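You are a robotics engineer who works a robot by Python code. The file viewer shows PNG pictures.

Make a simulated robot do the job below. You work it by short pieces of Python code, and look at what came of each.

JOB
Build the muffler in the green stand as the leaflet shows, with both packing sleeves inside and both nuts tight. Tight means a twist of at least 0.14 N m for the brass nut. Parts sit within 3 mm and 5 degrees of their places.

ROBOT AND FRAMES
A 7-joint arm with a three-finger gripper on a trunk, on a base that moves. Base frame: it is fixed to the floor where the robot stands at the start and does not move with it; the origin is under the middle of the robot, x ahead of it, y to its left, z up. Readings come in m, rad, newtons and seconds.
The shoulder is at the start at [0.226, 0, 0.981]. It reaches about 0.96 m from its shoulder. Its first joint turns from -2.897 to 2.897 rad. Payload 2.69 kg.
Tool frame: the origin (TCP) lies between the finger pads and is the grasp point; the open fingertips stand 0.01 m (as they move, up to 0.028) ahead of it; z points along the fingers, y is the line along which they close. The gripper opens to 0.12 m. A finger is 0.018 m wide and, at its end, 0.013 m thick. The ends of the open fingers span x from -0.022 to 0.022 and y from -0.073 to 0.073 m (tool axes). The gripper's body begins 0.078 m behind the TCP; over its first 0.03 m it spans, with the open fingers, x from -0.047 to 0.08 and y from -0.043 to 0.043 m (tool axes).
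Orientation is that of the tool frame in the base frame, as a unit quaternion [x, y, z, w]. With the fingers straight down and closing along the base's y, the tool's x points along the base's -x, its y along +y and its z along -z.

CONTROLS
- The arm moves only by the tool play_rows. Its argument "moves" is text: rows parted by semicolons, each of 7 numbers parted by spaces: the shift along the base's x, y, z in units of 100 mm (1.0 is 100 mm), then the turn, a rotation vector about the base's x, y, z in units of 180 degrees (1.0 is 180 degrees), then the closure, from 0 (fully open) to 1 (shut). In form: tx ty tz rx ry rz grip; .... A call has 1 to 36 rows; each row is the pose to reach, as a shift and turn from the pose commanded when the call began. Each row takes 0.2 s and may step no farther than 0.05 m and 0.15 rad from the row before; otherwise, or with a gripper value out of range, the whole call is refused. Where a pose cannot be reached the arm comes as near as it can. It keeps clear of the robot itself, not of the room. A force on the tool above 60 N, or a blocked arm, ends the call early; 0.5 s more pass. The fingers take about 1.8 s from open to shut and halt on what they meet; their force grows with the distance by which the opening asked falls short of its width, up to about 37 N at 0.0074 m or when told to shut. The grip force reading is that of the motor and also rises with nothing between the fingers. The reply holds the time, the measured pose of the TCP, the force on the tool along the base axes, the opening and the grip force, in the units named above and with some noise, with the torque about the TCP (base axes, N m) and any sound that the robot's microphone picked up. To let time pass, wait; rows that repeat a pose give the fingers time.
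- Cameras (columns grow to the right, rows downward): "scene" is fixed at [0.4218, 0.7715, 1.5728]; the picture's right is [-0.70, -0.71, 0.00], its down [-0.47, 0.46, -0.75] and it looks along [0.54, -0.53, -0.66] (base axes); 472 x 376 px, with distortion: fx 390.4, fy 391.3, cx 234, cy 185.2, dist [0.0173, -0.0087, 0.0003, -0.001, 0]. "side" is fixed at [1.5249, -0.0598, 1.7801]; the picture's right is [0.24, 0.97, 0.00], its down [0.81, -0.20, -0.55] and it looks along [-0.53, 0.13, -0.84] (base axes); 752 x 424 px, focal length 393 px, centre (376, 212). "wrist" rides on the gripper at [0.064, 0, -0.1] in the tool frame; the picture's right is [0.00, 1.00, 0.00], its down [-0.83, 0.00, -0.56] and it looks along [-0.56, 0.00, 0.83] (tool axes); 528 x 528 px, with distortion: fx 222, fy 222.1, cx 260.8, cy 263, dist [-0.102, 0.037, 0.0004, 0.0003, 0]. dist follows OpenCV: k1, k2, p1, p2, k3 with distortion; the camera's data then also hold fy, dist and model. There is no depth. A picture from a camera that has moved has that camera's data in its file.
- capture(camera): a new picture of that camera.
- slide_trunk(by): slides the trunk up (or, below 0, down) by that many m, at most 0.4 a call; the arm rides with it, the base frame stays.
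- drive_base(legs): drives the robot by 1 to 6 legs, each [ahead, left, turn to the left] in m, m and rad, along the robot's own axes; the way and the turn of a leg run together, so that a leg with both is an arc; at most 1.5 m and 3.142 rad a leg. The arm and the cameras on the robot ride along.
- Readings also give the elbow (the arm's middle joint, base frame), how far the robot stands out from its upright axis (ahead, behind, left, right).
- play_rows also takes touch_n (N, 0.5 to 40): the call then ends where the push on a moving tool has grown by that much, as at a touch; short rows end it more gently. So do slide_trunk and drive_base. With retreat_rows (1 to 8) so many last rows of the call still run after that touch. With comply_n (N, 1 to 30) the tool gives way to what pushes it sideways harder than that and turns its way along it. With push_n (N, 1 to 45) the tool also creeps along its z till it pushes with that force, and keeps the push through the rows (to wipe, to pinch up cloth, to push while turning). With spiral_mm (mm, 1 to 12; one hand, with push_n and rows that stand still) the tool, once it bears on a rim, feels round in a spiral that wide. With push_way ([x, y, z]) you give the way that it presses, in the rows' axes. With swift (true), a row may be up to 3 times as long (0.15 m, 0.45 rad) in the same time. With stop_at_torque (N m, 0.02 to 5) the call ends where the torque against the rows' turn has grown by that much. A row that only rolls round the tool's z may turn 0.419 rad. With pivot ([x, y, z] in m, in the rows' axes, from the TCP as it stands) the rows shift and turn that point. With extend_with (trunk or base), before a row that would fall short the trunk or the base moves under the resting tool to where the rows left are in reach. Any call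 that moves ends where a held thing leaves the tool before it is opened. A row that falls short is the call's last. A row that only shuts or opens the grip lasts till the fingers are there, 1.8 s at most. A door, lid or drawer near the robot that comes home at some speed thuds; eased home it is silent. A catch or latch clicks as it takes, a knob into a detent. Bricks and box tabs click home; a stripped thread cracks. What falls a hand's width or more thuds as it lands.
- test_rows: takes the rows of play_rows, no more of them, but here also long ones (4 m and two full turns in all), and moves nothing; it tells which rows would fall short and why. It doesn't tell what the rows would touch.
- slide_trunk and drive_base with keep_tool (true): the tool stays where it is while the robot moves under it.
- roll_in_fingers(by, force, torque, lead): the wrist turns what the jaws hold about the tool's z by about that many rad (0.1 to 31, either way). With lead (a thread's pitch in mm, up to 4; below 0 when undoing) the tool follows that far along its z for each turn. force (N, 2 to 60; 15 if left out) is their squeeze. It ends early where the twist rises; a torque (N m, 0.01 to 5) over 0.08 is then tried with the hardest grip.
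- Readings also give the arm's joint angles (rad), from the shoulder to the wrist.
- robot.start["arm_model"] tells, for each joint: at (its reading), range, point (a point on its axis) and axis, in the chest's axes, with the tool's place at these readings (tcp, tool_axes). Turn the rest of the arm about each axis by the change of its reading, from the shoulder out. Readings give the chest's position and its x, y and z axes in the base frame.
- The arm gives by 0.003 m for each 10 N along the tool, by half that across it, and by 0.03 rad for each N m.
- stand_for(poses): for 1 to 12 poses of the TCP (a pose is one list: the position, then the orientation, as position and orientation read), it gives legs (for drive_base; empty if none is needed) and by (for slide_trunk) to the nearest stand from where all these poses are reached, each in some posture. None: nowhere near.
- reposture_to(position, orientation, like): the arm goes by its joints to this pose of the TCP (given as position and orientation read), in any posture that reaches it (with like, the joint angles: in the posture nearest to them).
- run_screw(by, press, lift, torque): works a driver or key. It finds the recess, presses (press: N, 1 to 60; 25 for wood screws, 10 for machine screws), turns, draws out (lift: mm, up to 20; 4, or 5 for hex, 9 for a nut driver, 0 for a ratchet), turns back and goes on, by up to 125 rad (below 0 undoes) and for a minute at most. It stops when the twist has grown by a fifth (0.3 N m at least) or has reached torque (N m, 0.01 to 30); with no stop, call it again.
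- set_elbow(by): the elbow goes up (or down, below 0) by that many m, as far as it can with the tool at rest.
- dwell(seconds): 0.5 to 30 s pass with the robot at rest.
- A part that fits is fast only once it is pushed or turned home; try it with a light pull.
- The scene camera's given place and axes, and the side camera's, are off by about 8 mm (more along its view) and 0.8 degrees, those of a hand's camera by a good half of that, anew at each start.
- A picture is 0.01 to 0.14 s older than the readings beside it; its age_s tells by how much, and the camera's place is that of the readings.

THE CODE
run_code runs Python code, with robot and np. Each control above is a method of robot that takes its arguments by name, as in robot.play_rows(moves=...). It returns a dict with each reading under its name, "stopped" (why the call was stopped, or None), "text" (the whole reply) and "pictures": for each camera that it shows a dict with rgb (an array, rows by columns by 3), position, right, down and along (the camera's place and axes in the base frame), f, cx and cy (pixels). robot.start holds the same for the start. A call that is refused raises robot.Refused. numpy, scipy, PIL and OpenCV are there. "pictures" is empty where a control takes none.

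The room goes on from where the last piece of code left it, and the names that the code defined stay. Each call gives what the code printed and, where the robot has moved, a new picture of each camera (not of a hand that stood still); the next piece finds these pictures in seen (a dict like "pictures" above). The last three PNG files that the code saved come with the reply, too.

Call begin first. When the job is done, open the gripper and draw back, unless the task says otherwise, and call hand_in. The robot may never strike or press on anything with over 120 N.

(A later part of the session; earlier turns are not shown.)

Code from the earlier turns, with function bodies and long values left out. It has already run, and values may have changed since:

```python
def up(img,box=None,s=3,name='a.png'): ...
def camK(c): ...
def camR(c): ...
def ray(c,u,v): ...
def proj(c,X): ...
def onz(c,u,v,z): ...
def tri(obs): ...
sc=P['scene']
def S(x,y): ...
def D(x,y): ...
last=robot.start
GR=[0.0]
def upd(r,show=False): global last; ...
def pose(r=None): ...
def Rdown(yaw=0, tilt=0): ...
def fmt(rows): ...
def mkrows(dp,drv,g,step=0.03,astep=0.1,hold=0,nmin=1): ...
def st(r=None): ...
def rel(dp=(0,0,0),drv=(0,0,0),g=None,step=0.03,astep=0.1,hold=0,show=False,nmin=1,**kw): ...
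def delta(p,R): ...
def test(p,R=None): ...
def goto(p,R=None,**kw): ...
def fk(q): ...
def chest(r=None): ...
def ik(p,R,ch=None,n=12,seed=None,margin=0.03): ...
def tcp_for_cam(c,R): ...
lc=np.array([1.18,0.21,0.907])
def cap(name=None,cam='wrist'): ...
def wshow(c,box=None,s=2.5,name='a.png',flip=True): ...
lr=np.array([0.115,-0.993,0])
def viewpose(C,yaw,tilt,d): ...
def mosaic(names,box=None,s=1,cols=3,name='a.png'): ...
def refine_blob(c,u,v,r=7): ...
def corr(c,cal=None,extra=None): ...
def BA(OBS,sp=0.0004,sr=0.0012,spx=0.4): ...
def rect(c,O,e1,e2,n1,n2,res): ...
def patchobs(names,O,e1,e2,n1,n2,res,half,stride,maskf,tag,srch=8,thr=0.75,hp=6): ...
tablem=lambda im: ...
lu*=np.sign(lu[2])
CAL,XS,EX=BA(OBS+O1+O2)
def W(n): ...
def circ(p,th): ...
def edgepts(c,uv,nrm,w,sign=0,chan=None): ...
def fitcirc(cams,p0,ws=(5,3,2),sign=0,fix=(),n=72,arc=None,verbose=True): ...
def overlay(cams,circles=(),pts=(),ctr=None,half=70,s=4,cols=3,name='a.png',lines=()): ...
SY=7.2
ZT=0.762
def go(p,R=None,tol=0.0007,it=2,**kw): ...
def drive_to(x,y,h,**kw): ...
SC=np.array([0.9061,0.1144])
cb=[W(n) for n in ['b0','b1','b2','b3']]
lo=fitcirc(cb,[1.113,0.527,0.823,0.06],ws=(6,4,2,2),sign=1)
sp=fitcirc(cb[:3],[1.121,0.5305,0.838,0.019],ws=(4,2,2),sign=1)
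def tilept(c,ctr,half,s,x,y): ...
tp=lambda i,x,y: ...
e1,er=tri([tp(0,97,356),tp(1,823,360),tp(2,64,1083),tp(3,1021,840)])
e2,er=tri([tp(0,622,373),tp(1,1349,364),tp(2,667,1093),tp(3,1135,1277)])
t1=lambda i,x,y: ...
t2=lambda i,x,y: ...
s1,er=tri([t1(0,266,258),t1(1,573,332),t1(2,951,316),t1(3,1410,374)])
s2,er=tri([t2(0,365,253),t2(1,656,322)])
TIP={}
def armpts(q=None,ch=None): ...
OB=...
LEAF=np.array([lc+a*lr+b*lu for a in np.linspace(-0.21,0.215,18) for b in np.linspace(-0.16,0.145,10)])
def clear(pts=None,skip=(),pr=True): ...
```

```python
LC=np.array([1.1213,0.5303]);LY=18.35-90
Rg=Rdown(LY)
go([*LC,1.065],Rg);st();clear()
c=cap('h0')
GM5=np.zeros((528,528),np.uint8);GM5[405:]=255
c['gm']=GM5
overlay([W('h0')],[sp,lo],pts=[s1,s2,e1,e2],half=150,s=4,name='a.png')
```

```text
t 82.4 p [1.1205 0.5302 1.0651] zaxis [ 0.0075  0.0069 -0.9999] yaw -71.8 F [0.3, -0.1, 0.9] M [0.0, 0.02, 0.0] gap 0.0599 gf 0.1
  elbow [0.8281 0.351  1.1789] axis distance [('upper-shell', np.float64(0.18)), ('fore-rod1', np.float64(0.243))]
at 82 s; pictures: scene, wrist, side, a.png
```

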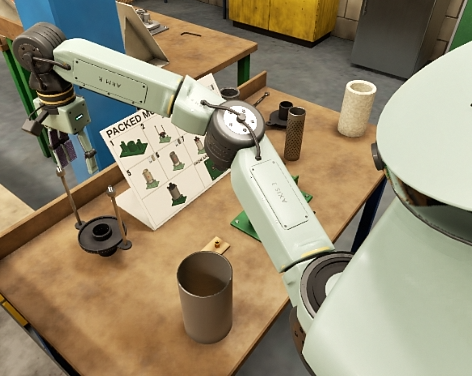

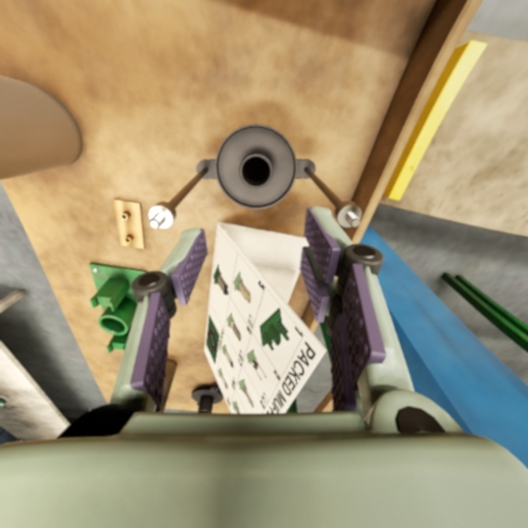

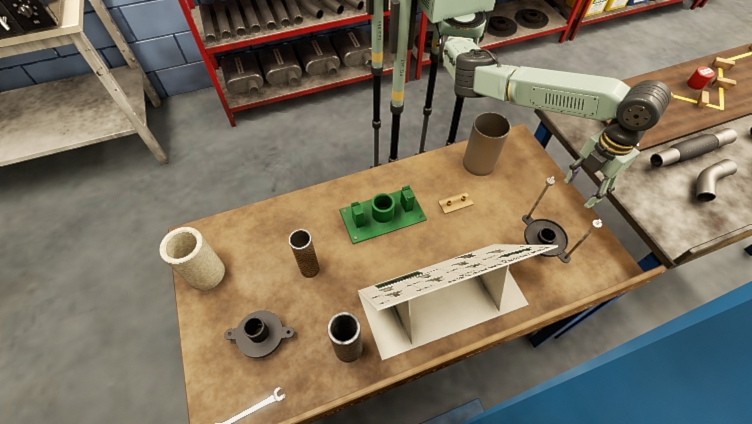

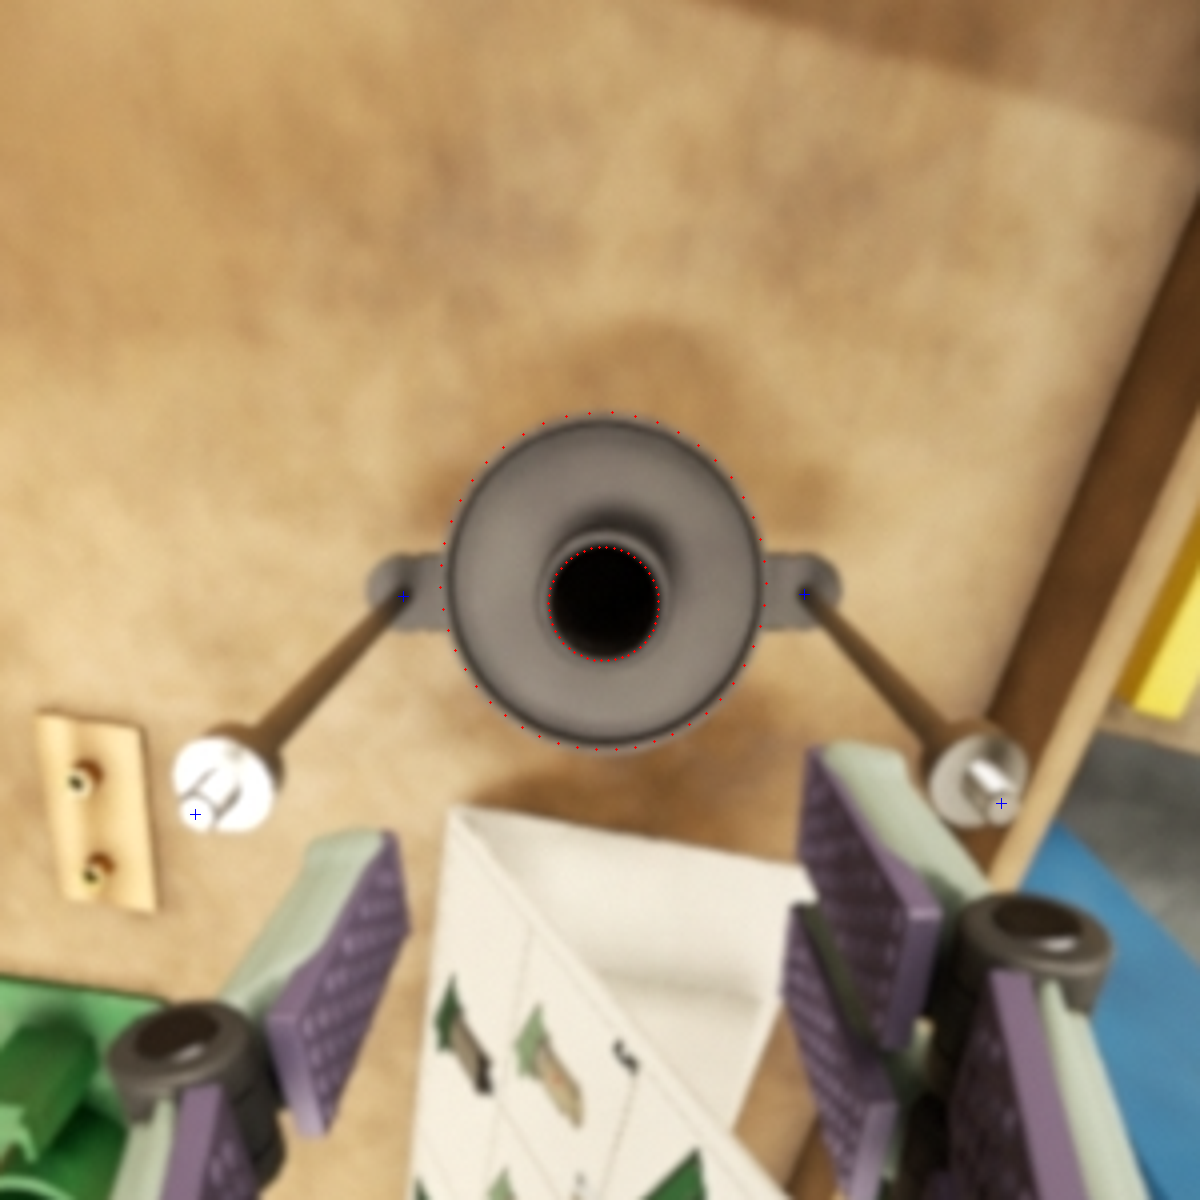

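```python
for z in (0.99,0.93,0.885):
    r=goto([*LC,z],Rg,step=0.005,touch_n=2.0);st();clear()
    if r['stopped']: break
upd(robot.set_elbow(by=0.1));clear();st()
c=cap('h1');c['gm']=GM5
overlay([W('h1')],[sp,lo],pts=[e1,e2],half=150,s=4,name='a.png')
up(robot.capture(camera='scene')['pictures']['scene']['rgb'],(20,100,180,280),7,'b.png')
```

```text
t 86.0 p [1.1203 0.5286 0.9897] zaxis [-0.0007 -0.0044 -1.    ] yaw -71.6 F [-0.9, 0.0, -0.1] M [0.0, -0.02, -0.03] gap 0.0599 gf 0.1
  elbow [0.8335 0.3256 1.1449] axis distance [('upper-shell', np.float64(0.169)), ('fore-rod1', np.float64(0.188))]
t 88.8 p [1.1249 0.5314 0.9295] zaxis [-0.0007 -0.0044 -1.    ] yaw -71.6 F [-0.3, 0.2, -0.3] M [0.0, 0.02, 0.0] gap 0.0599 gf 0.1
  elbow [0.8384 0.3156 1.1169] axis distance [('fore-rod1', np.float64(0.14)), ('upper-shell', np.float64(0.157))]
t 91.0 p [1.1205 0.5285 0.884 ] zaxis [ 0.0003  0.0072 -1.    ] yaw -71.6 F [0.0, -0.7, 0.4] M [-0.01, 0.05, -0.03] gap 0.0599 gf 0.1
  elbow [0.8374 0.3013 1.095 ] axis distance [('fore-rod1', np.float64(0.102)), ('fore-rod2', np.float64(0.125))]
  elbow [0.8159 0.3466 1.1959] axis distance [('fore-rod1', np.float64(0.117)), ('fore-rod2', np.float64(0.124))]
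t 92.4 p [1.1207 0.5283 0.8837] zaxis [-0.0021  0.004  -1.    ] yaw -71.8 F [0.4, 0.6, -0.3] M [0.02, 0.01, -0.01] gap 0.0599 gf 0.1
at 92 s; pictures: scene, wrist, side, a.png, b.png
```

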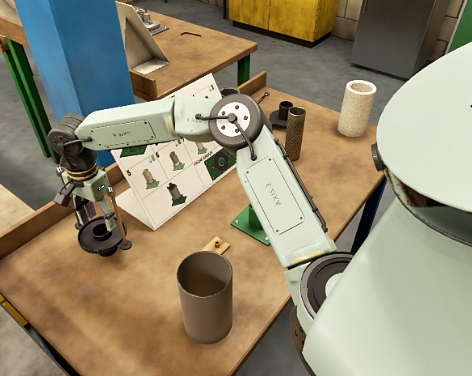

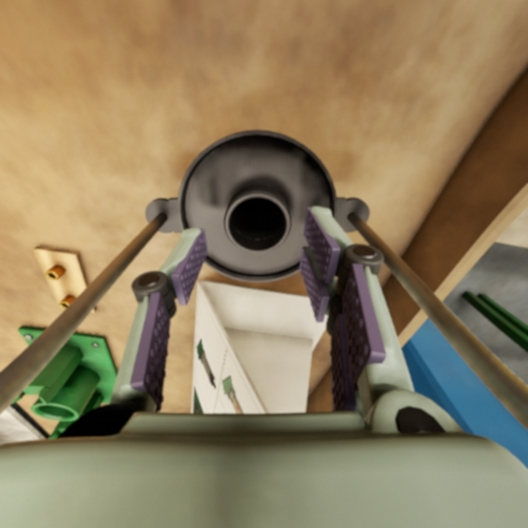

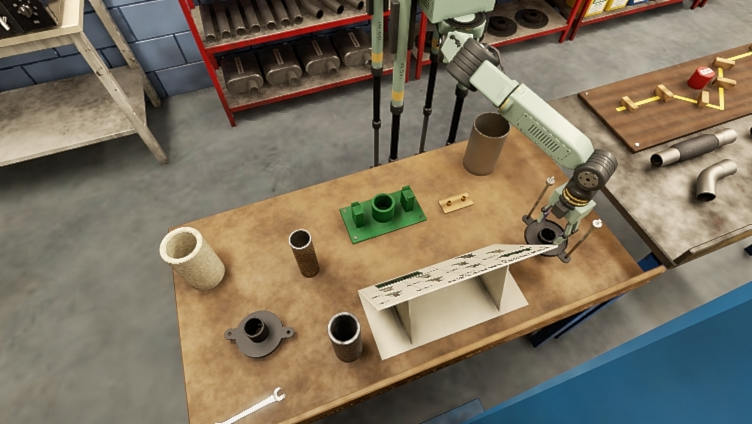

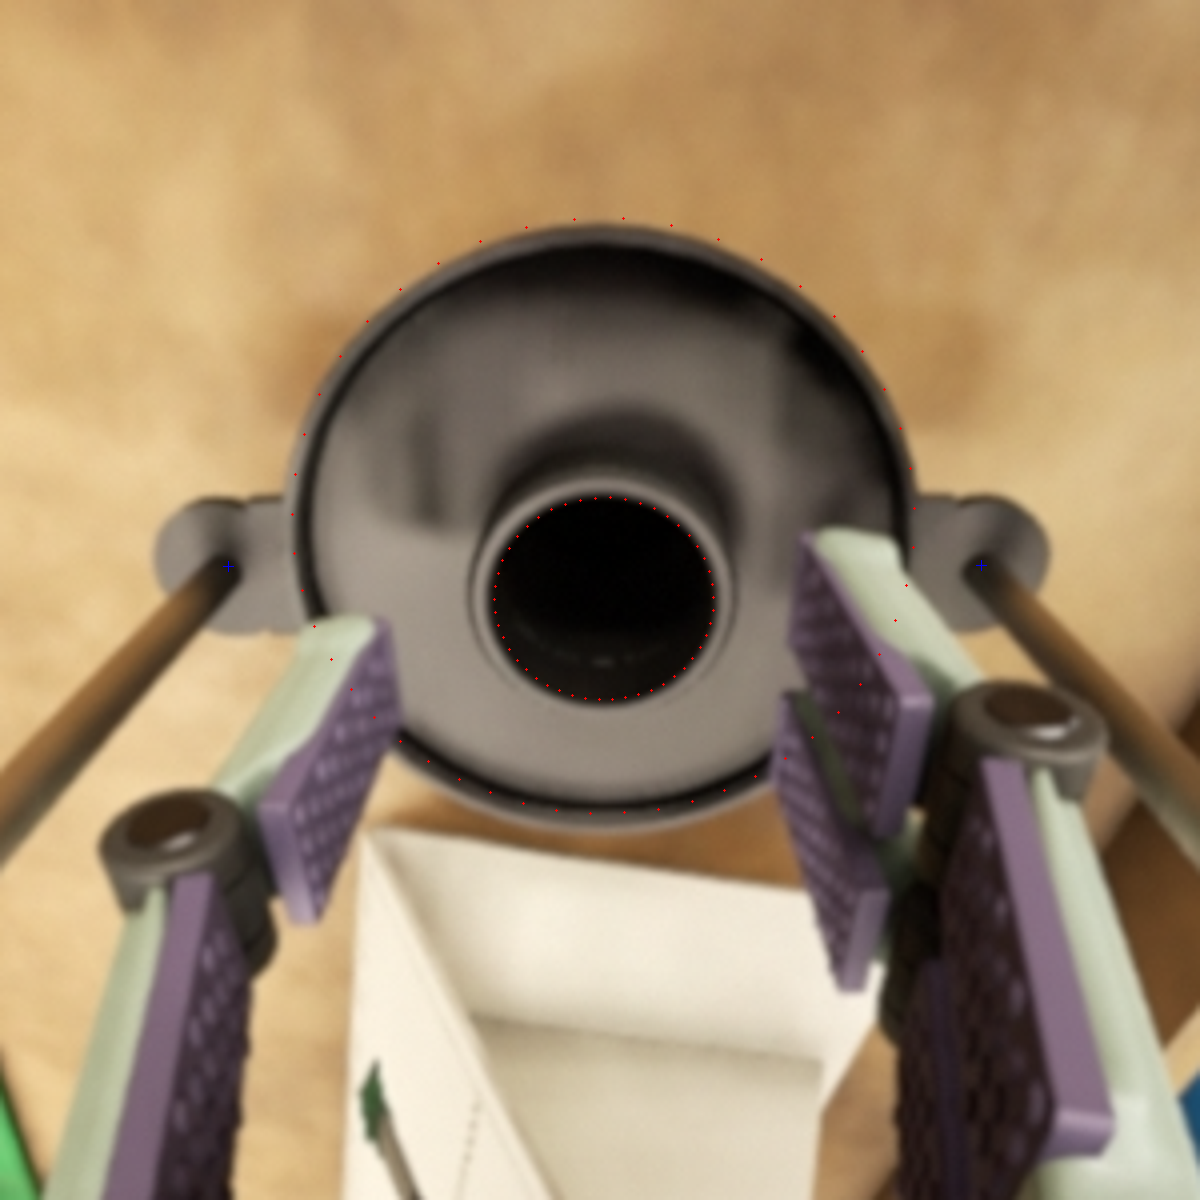

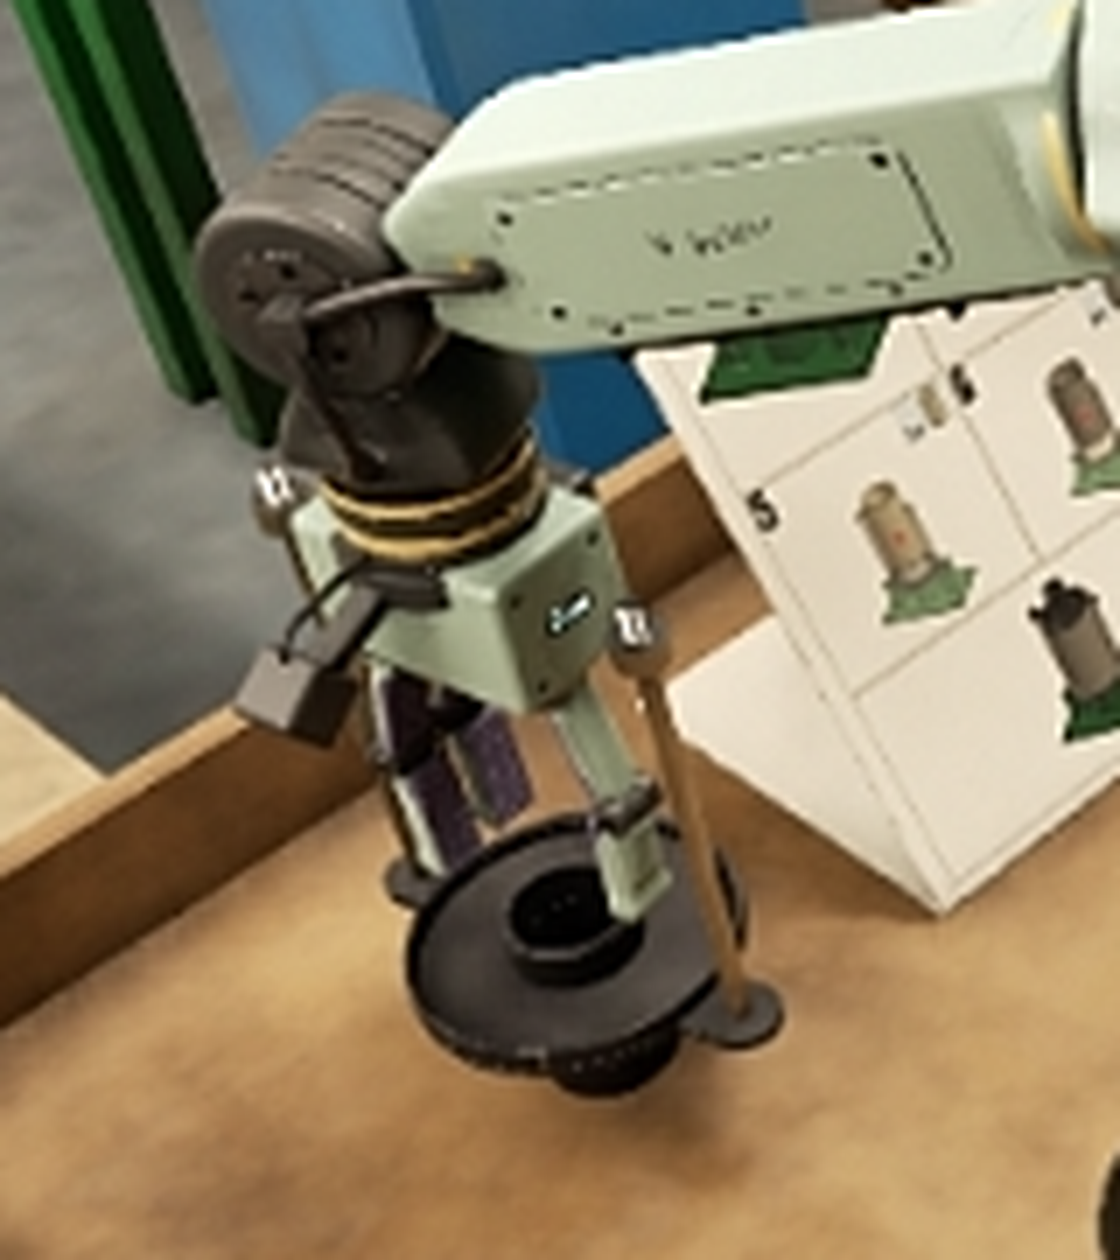

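```python
for i in range(4):
    upd(robot.dwell(seconds=0.5));print(last['position'],last['orientation'],last['force'],cap()['position'],cap()['along'])
rel(LC.tolist()+[0]-np.r_[pose()[0][:2],0],hold=2);st()
for i in range(2):
    upd(robot.dwell(seconds=0.5));print(last['position'],last['orientation'],last['force'])
r=rel((0,0,-0.02),step=0.004,touch_n=2);st()
upd(robot.dwell(seconds=0.5));st()
```

```text
[1.1206, 0.5285, 0.8839] [0.585, 0.811, 0.002, -0.002] [0.4, 0.1, 0.7] [1.099  0.5893 0.9853] [ 0.1754 -0.5233 -0.8339]
[1.1206, 0.5286, 0.8839] [0.585, 0.811, 0.002, -0.002] [0.7, 0.4, 0.2] [1.0989 0.5893 0.9853] [ 0.1754 -0.5233 -0.834 ]
[1.1206, 0.5286, 0.8839] [0.585, 0.811, 0.002, -0.002] [0.4, -0.3, -0.7] [1.099  0.5893 0.9852] [ 0.1754 -0.5233 -0.834 ]
[1.1206, 0.5286, 0.8839] [0.585, 0.811, 0.002, -0.002] [0.1, -0.4, 0.0] [1.099  0.5893 0.9853] [ 0.1754 -0.5233 -0.834 ]
t 95.1 p [1.1205 0.5316 0.8858] zaxis [-0.0025  0.0068 -1.    ] yaw -71.5 F [-0.7, 0.0, 0.8] M [-0.01, 0.0, 0.0] gap 0.0599 gf 0.0
[1.1205, 0.5316, 0.8862] [0.585, 0.811, 0.002, -0.002] [0.5, -0.6, 0.8]
[1.1205, 0.5316, 0.8862] [0.585, 0.811, 0.002, -0.002] [0.6, 0.1, 0.1]
t 97.6 p [1.1187 0.5329 0.864 ] zaxis [-0.0037  0.0051 -1.    ] yaw -71.6 F [0.0, 0.6, -0.6] M [0.03, -0.03, -0.02] gap 0.0599 gf 0.1
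t 98.1 p [1.1188 0.533  0.8641] zaxis [-0.0009  0.0056 -1.    ] yaw -71.6 F [-0.1, -0.9, 0.2] M [-0.01, 0.03, 0.04] gap 0.0599 gf 0.1
at 98 s; pictures: scene, wrist, side
```

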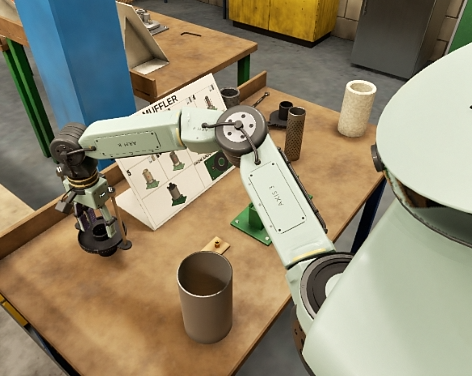

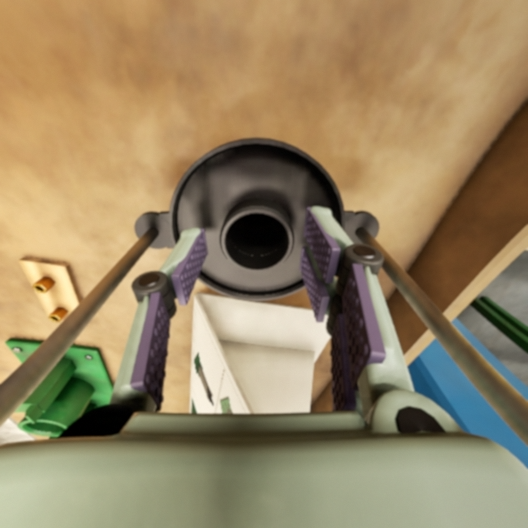

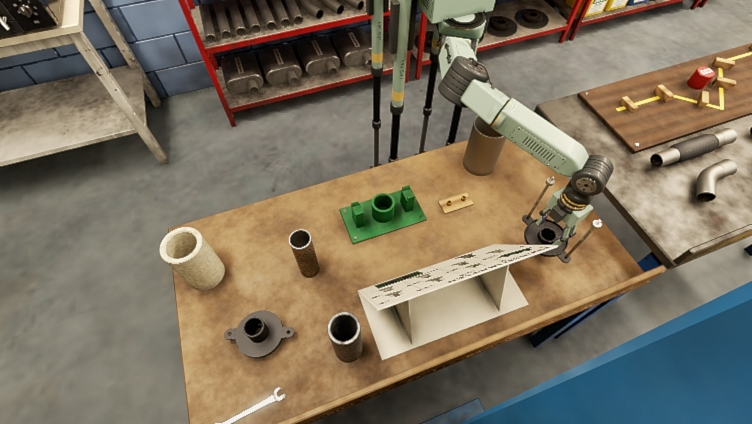

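```python
def fine(p,R=None,tol=0.0007,it=5,gain=0.7,zw=1.0,**kw):
    for i in range(it):
        dp,drv=delta(p,R)
        if np.linalg.norm(dp*[1,1,zw])<tol and np.linalg.norm(drv)<0.007: break
        r=rel(dp*gain,drv*gain*(np.linalg.norm(drv)>0.004),hold=2,**kw)
        if r['stopped']: break
    st()
r=goto([*LC,0.8505],Rg,step=0.003,touch_n=2);st()
fine([*LC,0.8500],Rg,touch_n=2)
c=cap('h2');c['gm']=GM5
print(fitcirc([W('h2')],sp,ws=(3,2),sign=1,fix=(2,)))
clear()
```

```text
t 99.6 p [1.1229 0.5313 0.8525] zaxis [-0.0009  0.0056 -1.    ] yaw -71.6 F [-0.5, 0.4, -0.3] M [0.03, 0.05, 0.02] gap 0.0599 gf 0.0
t 103.6 p [1.1195 0.5305 0.8509] zaxis [ 0.0044 -0.0007 -1.    ] yaw -71.6 F [0.3, -0.7, -0.2] M [-0.01, 0.01, 0.04] gap 0.0599 gf 0.0
circle [1.1226 0.5302 0.8387 0.0204] n 72 med px 0.08
[1.1226 0.5302 0.8387 0.0204]
  elbow [0.8323 0.3202 1.144 ] axis distance [('fore-rod1', np.float64(0.082)), ('fore-rod2', np.float64(0.096))]
at 104 s; pictures: scene, wrist, side
```

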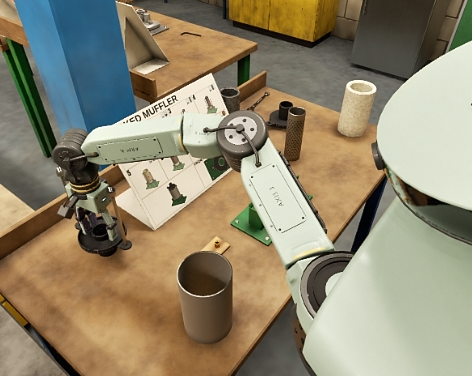

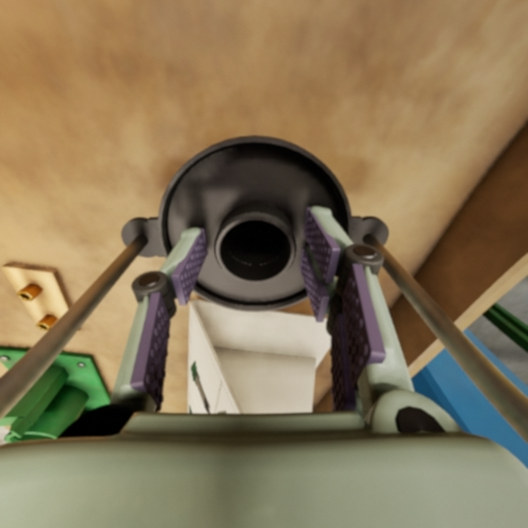

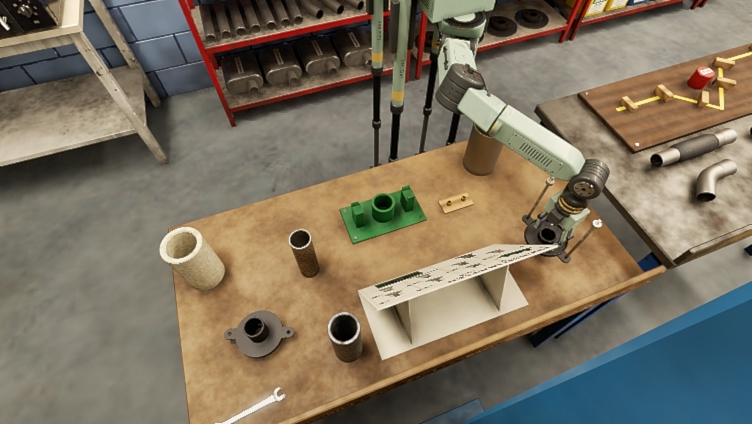

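```python
rel((0.0012,0,-0.0008),hold=2);st()
def grip(g0,g1,n=6,hold=2,**kw):
    rows=[[0]*6+[g] for g in np.linspace(g0,g1,n+1)[1:]];rows+=[rows[-1]]*hold
    GR[0]=g1;r=upd(robot.play_rows(moves=fmt(rows),**kw));st();return r
grip(0.5,0.72,n=7)
grip(0.72,1.0,n=1)
c=cap('h3');c['gm']=GM5
print(fitcirc([W('h3')],sp,ws=(3,2),sign=1,fix=(2,)))
pg=pose()[0].copy()
rel((0,0,0.03),step=0.006,hold=3);st()
c=cap('h4');c['gm']=GM5
mosaic(['h3','h4'],box=(64,100,464,400),s=2,cols=2)
```

```text
t 104.3 p [1.1215 0.531  0.8498] zaxis [ 0.0044 -0.0007 -1.    ] yaw -71.6 F [-0.3, -0.2, 0.0] M [0.02, 0.01, 0.01] gap 0.0599 gf 0.0
t 106.5 p [1.1211 0.5308 0.8498] zaxis [ 0.0032 -0.0023 -1.    ] yaw -71.6 F [-0.2, -1.8, 0.0] M [0.01, -0.04, 0.02] gap 0.0469 gf 36.3
t 107.3 p [1.1211 0.5308 0.8498] zaxis [ 0.0032 -0.0023 -1.    ] yaw -71.6 F [-0.7, -0.9, -0.1] M [0.05, -0.08, 0.03] gap 0.0469 gf 36.4
circle [1.1214 0.5316 0.8387 0.0202] n 72 med px 0.09
[1.1214 0.5316 0.8387 0.0202]
t 109.0 p [1.1221 0.5324 0.8788] zaxis [ 0.0016 -0.0012 -1.    ] yaw -71.6 F [0.5, 0.3, -7.6] M [0.0, -0.01, -0.04] gap 0.0469 gf 36.2
at 109 s; pictures: scene, wrist, side, a.png
```

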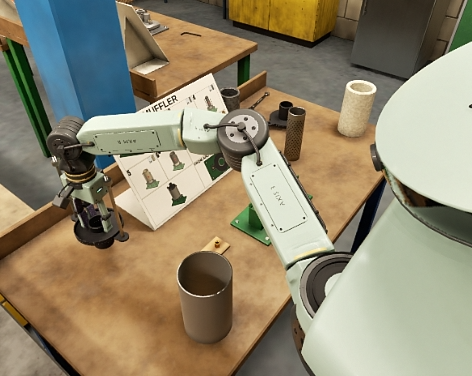

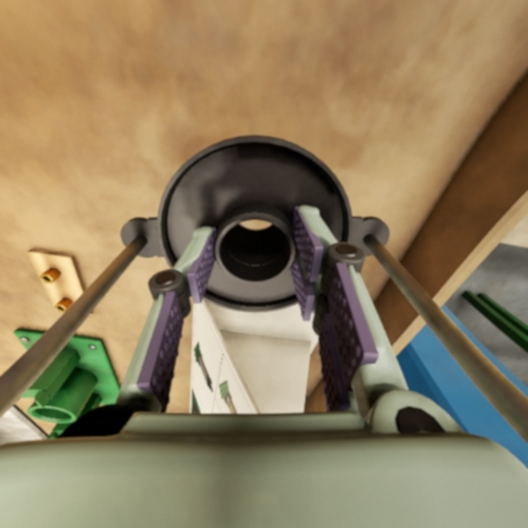

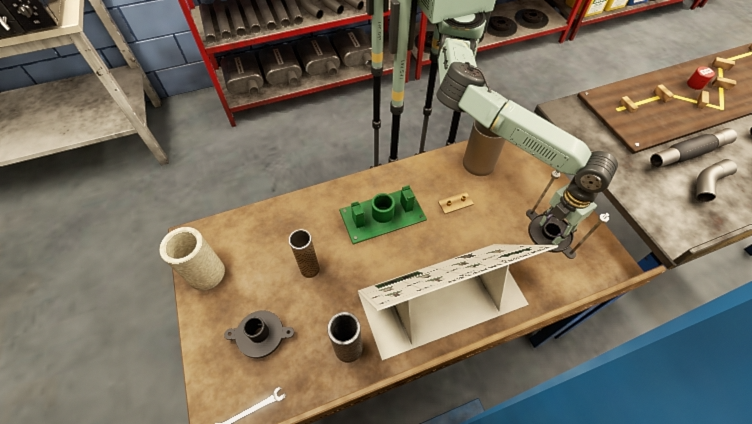

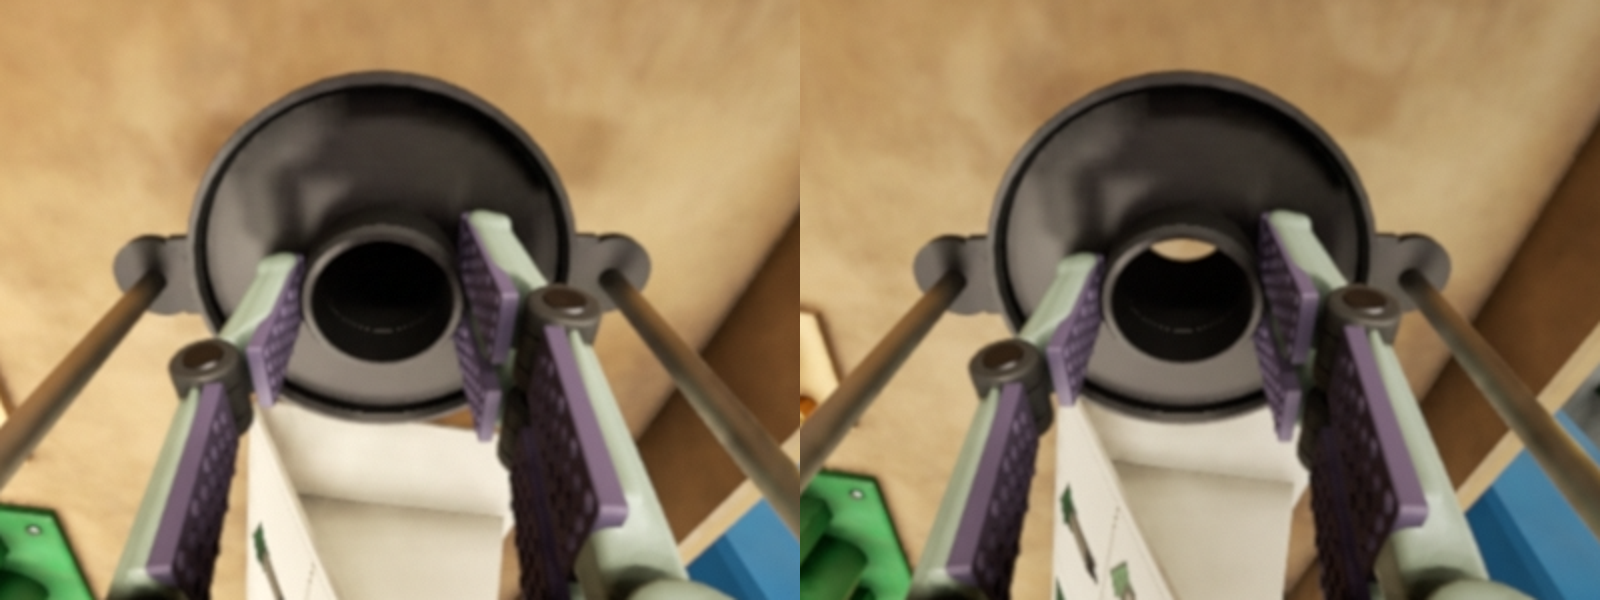

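```python
goto([1.121,0.531,0.93],Rg,step=0.015);st();clear(skip=('rod1','rod2'))
upd(robot.set_elbow(by=0.1));clear(skip=('rod1','rod2'))
del OB['rod1'],OB['rod2']
goto([1.0,0.53,0.965],Rdown(-110),step=0.015,astep=0.07);st();clear()
Rs=Rdown(SY-180)
goto([0.99,0.30,0.975],Rdown(-150),step=0.015,astep=0.07);st();clear()
goto([*SC,0.975],Rs,step=0.015,astep=0.07,hold=2);st();clear();print(last['joint angles'])
c=cap('h5');c['gm']=GM5
wshow(c,flip=False)
```

```text
t 110.3 p [1.1221 0.5315 0.9314] zaxis [ 0.0004 -0.0028 -1.    ] yaw -71.7 F [0.9, -0.5, -7.9] M [-0.02, 0.02, -0.01] gap 0.0469 gf 36.6
  elbow [0.8267 0.3223 1.1565] axis distance [('upper-shell', np.float64(0.174)), ('fore-leaf', np.float64(0.199))]
  elbow [0.8128 0.3466 1.2028] axis distance [('upper-shell', np.float64(0.19)), ('fore-leaf', np.float64(0.199))]
t 113.6 p [0.9993 0.5258 0.9654] zaxis [ 0.0061  0.0018 -1.    ] yaw -110.4 F [0.2, -0.5, -7.4] M [-0.01, 0.02, 0.02] gap 0.0469 gf 36.7
  elbow [0.7769 0.2428 1.1637] axis distance [('upper-shell', np.float64(0.199)), ('fore-shell', np.float64(0.253))]
t 117.3 p [0.9906 0.3025 0.9758] zaxis [-0.0073  0.0042 -1.    ] yaw -150.0 F [-0.4, 0.4, -7.5] M [0.04, 0.0, -0.02] gap 0.0469 gf 36.2
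  elbow [0.6656 0.1538 1.168 ] axis distance [('upper-shell', np.float64(0.227)), ('fore-leaf', np.float64(0.305))]
t 120.5 p [0.9061 0.1154 0.9741] zaxis [ 0.002   0.0001 -1.    ] yaw -172.4 F [0.2, 0.6, -7.8] M [0.02, 0.0, -0.03] gap 0.0469 gf 35.5
  elbow [0.5468 0.1154 1.1594] axis distance [('upper-shell', np.float64(0.231)), ('fore-stand', np.float64(0.338))]
[1.688, 1.937, -1.438, 1.625, -1.196, 1.67, -0.038]
at 121 s; pictures: scene, wrist, side, a.png
```

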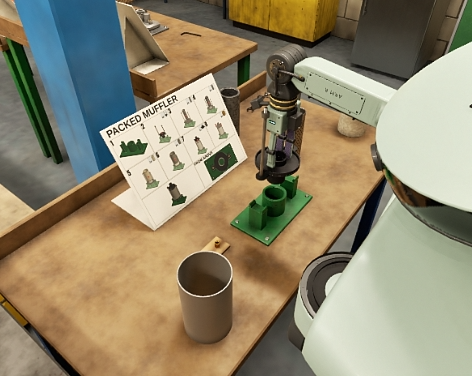

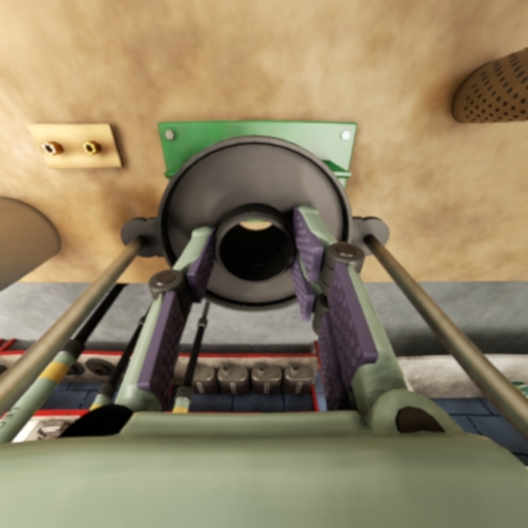

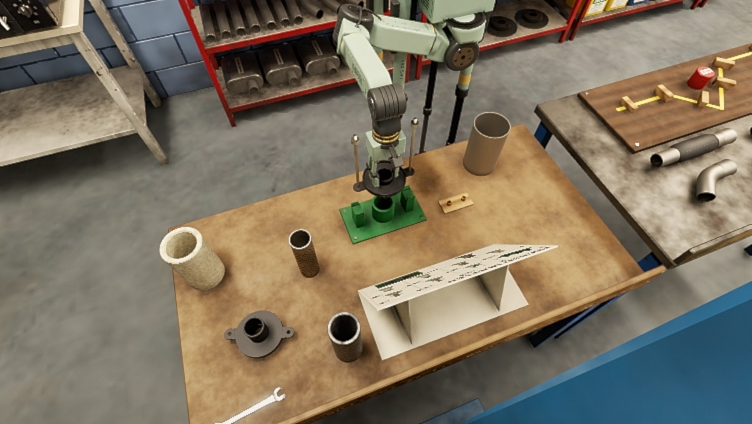

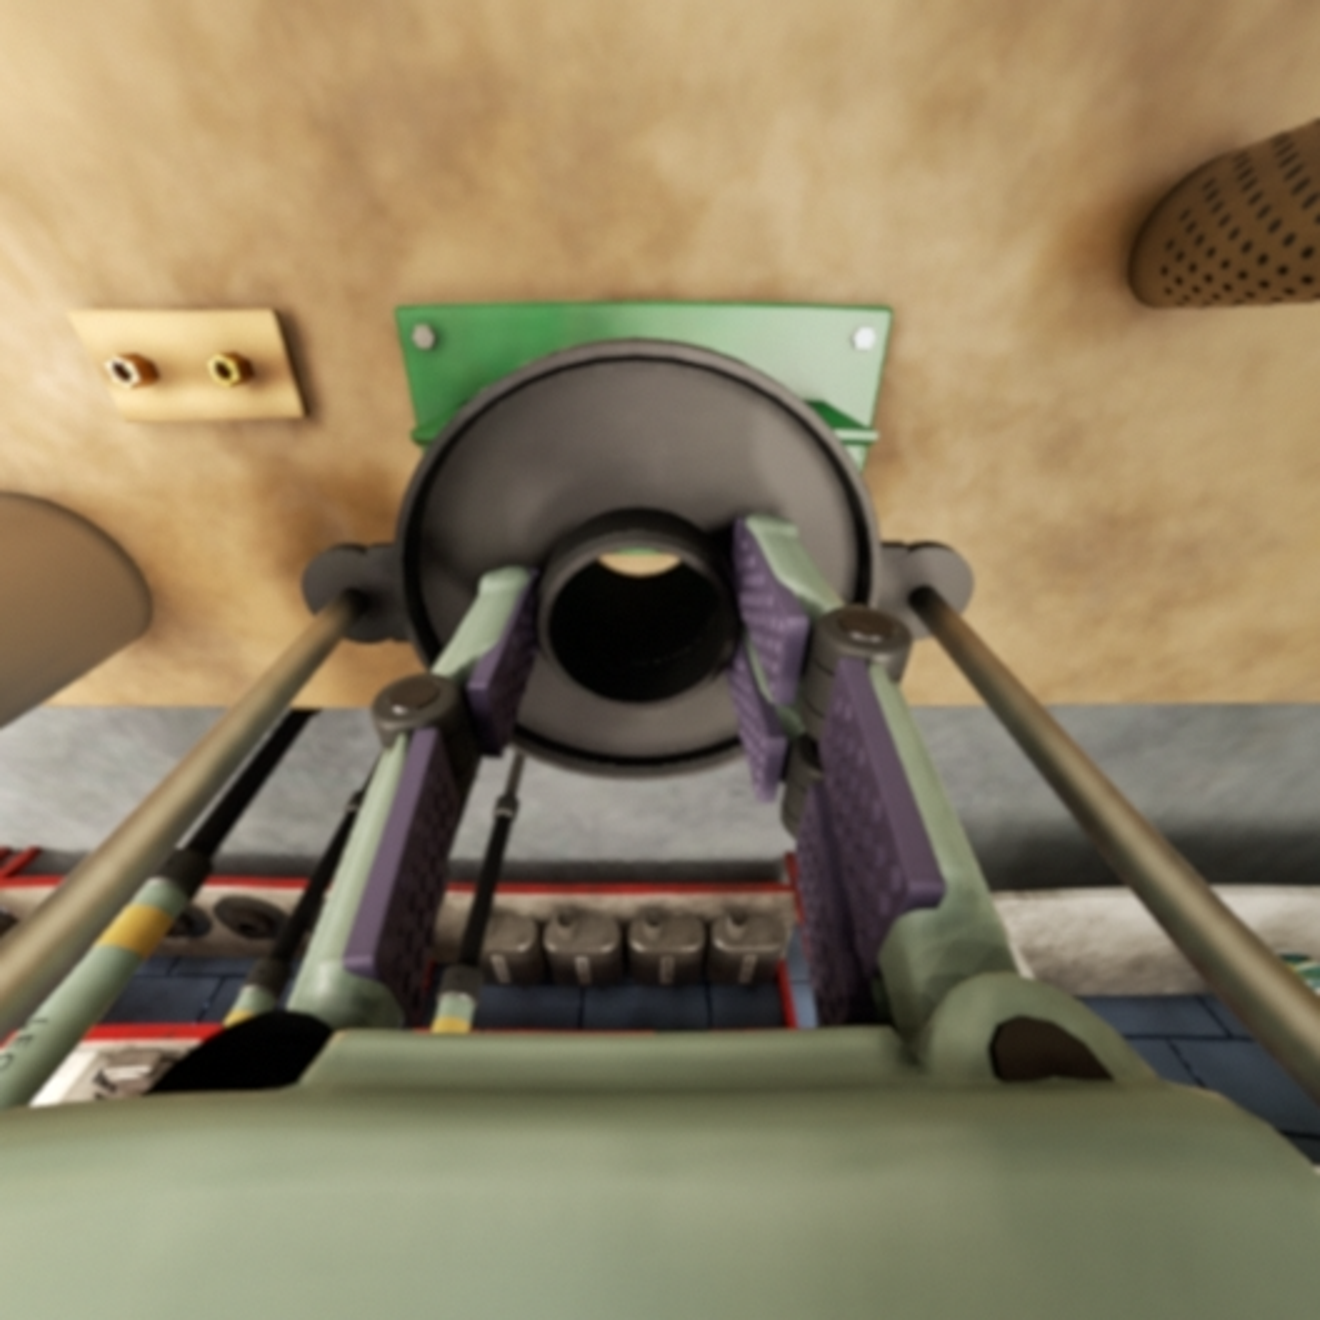

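```python
def camshift(n,keys='ABCD',r=6):
    # offset of where the camera sees the stand's screws from their mapped places
    c=W(n);out=[]
    for k in keys:
        u,v=proj(c,XS[k])[0]
        u2,v2=refine_blob(c,u,v,r);u2,v2=refine_blob(c,u2,v2,r)
        out.append(onz(c,u2,v2,XS[k][2])-XS[k])
    print('screw offsets',np.array(out)[:,:2].round(4).tolist());return np.mean(out,0)
camshift('h5','CD',7)
print(fitcirc([W('h5')],[*pose()[0][:2],pose()[0][2]-0.0111,0.02],ws=(3,2),sign=1,fix=(2,))[:2]-pose()[0][:2])
goto([*SC,0.931],Rs,step=0.008,hold=2);fine([*SC,0.930],Rs,it=3,gain=0.6)
c=cap('h6');c['gm']=GM5
print(fitcirc([W('h6')],[*pose()[0][:2],pose()[0][2]-0.0111,0.02],ws=(3,2),sign=1,fix=(2,))[:2]-SC)
camshift('h6','CD',7)
up(robot.capture(camera='scene')['pictures']['scene']['rgb'],(220,130,330,250),9,'a.png')
up(robot.capture(camera='side')['pictures']['side']['rgb'],(325,130,445,250),9,'b.png')
```

```text
screw offsets [[0.002, 0.0009], [0.002, 0.0003]]
circle [0.9068 0.1159 0.963  0.0203] n 57 med px 0.07
[0.0007 0.0005]
t 124.4 p [0.9064 0.1145 0.929 ] zaxis [-0.0017 -0.0041 -1.    ] yaw -172.8 F [-0.5, -0.6, -7.9] M [0.01, -0.01, 0.02] gap 0.0469 gf 36.1
circle [0.9065 0.1143 0.9179 0.0207] n 68 med px 0.03
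[ 0.0004 -0.0001]
screw offsets [[0.0012, 0.0003], [0.0005, 0.0001]]
at 124 s; pictures: scene, wrist, side, a.png, b.png
```

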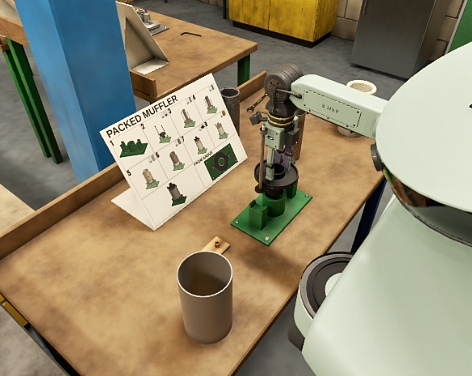

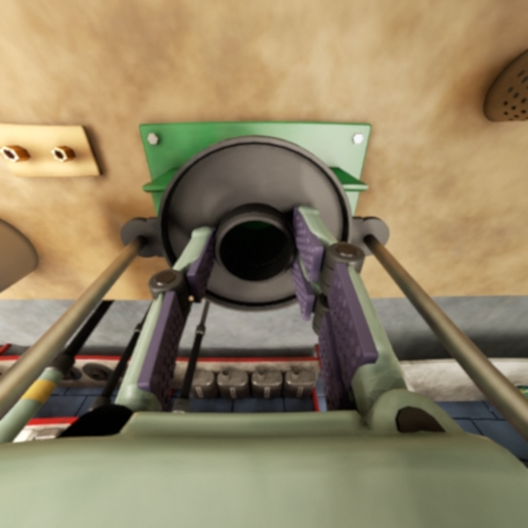

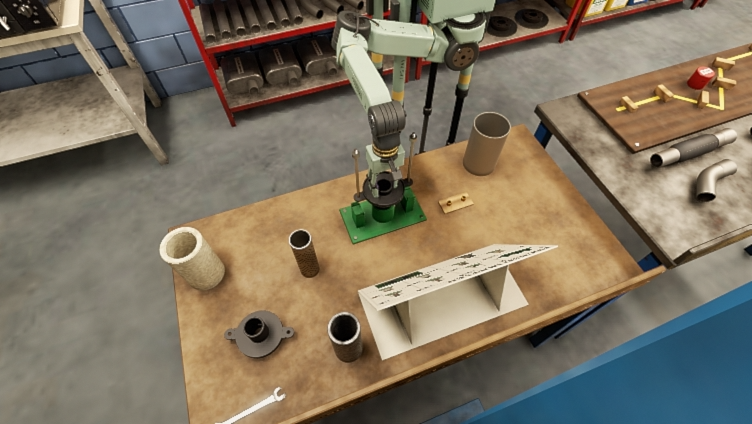

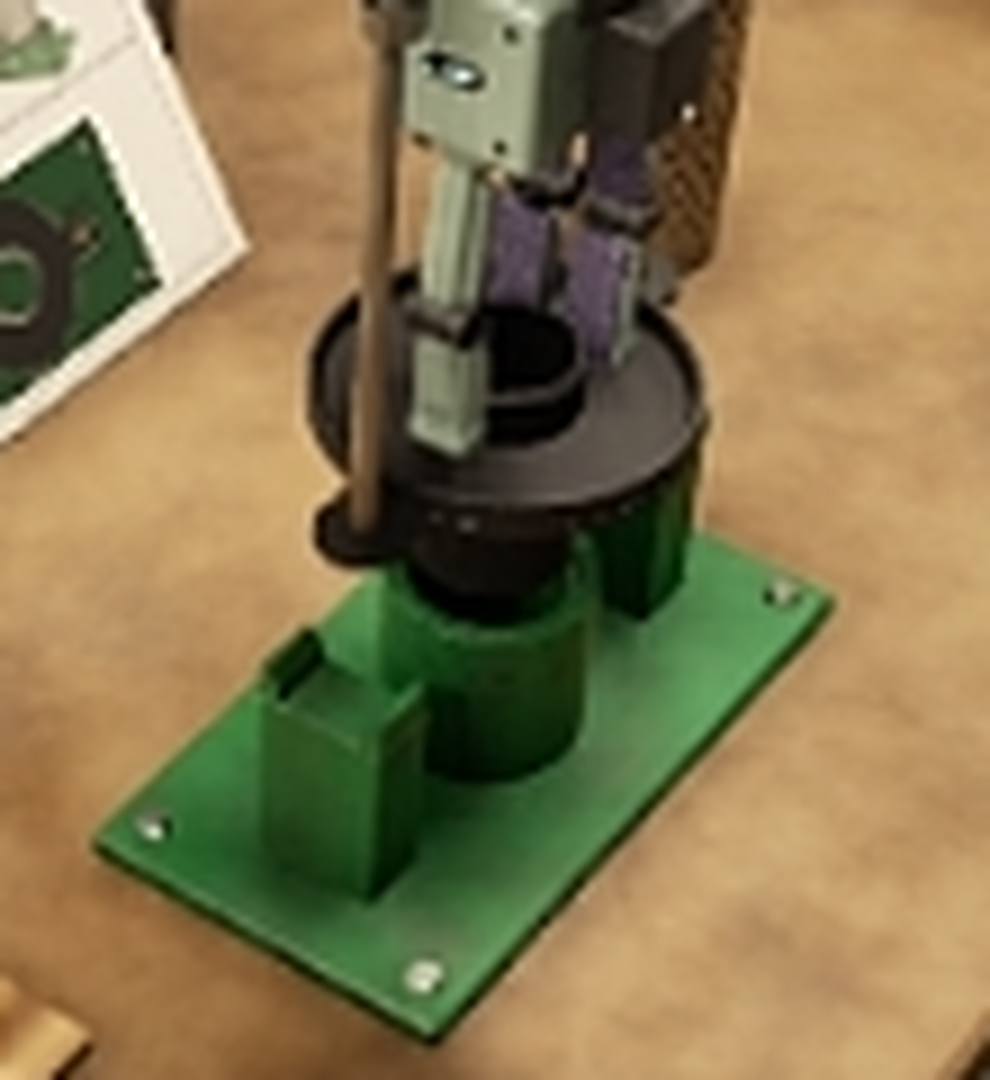

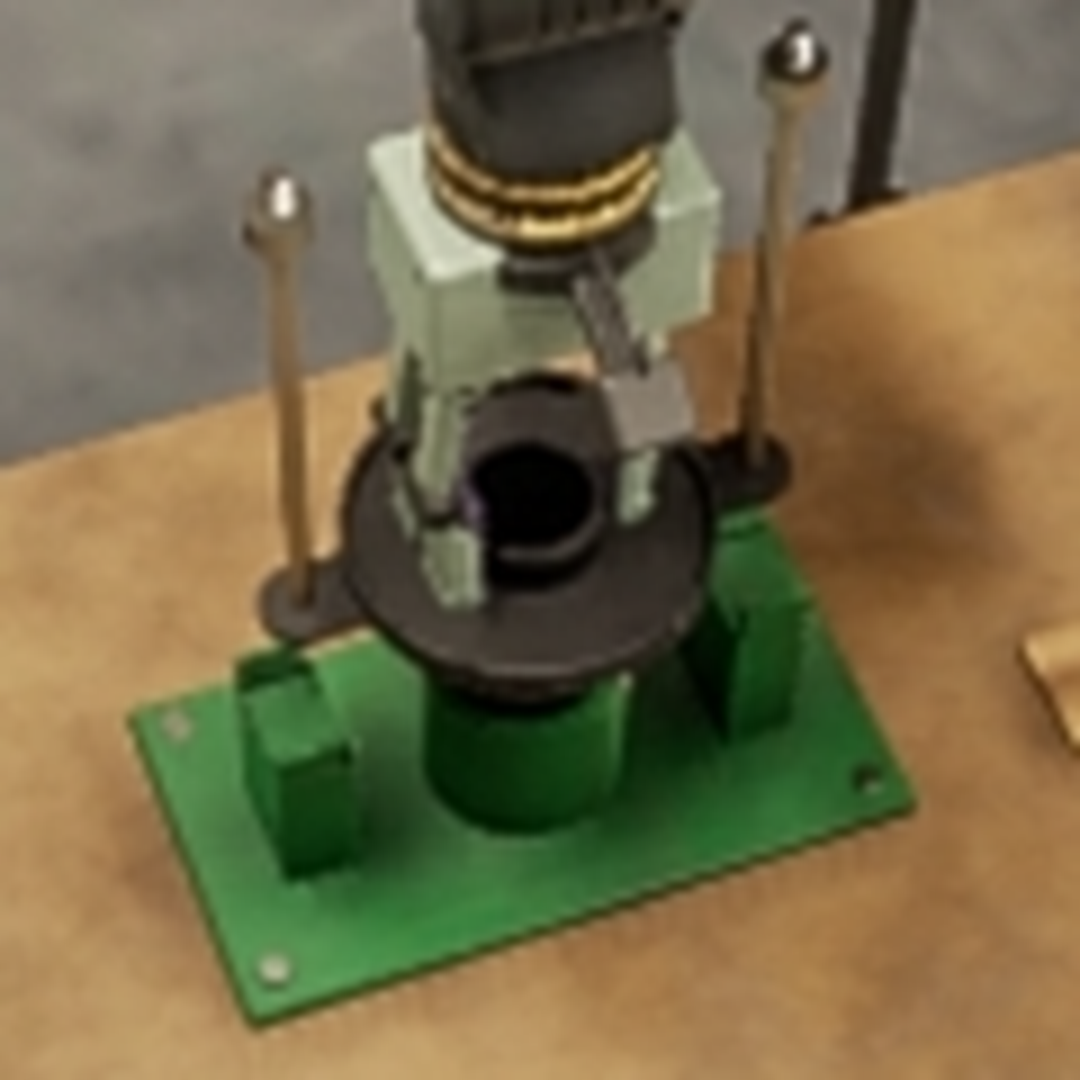

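```python
r=rel((0,0,-0.07),step=0.003,touch_n=5);st()
upd(robot.dwell(seconds=0.6));st();clear()
```

```text
STOPPED: stopped in row 23: the force on the tool changed by as much as was asked; the commanded pose now lies on the row's line, as far along as the tool got
t 129.4 p [0.9063 0.1152 0.8691] zaxis [ 0.  0. -1.] yaw -172.7 F [-0.3, -0.3, -7.7] M [0.02, 0.02, 0.1] gap 0.0469 gf 36.1
t 130.0 p [0.9064 0.1152 0.8691] zaxis [ 0.  0. -1.] yaw -172.7 F [-1.3, -0.6, -7.8] M [-0.02, 0.04, 0.08] gap 0.0469 gf 36.4
  elbow [0.5458 0.1001 1.1121] axis distance [('upper-shell', np.float64(0.231)), ('fore-stand', np.float64(0.248))]
at 130 s; pictures: scene, wrist, side
```

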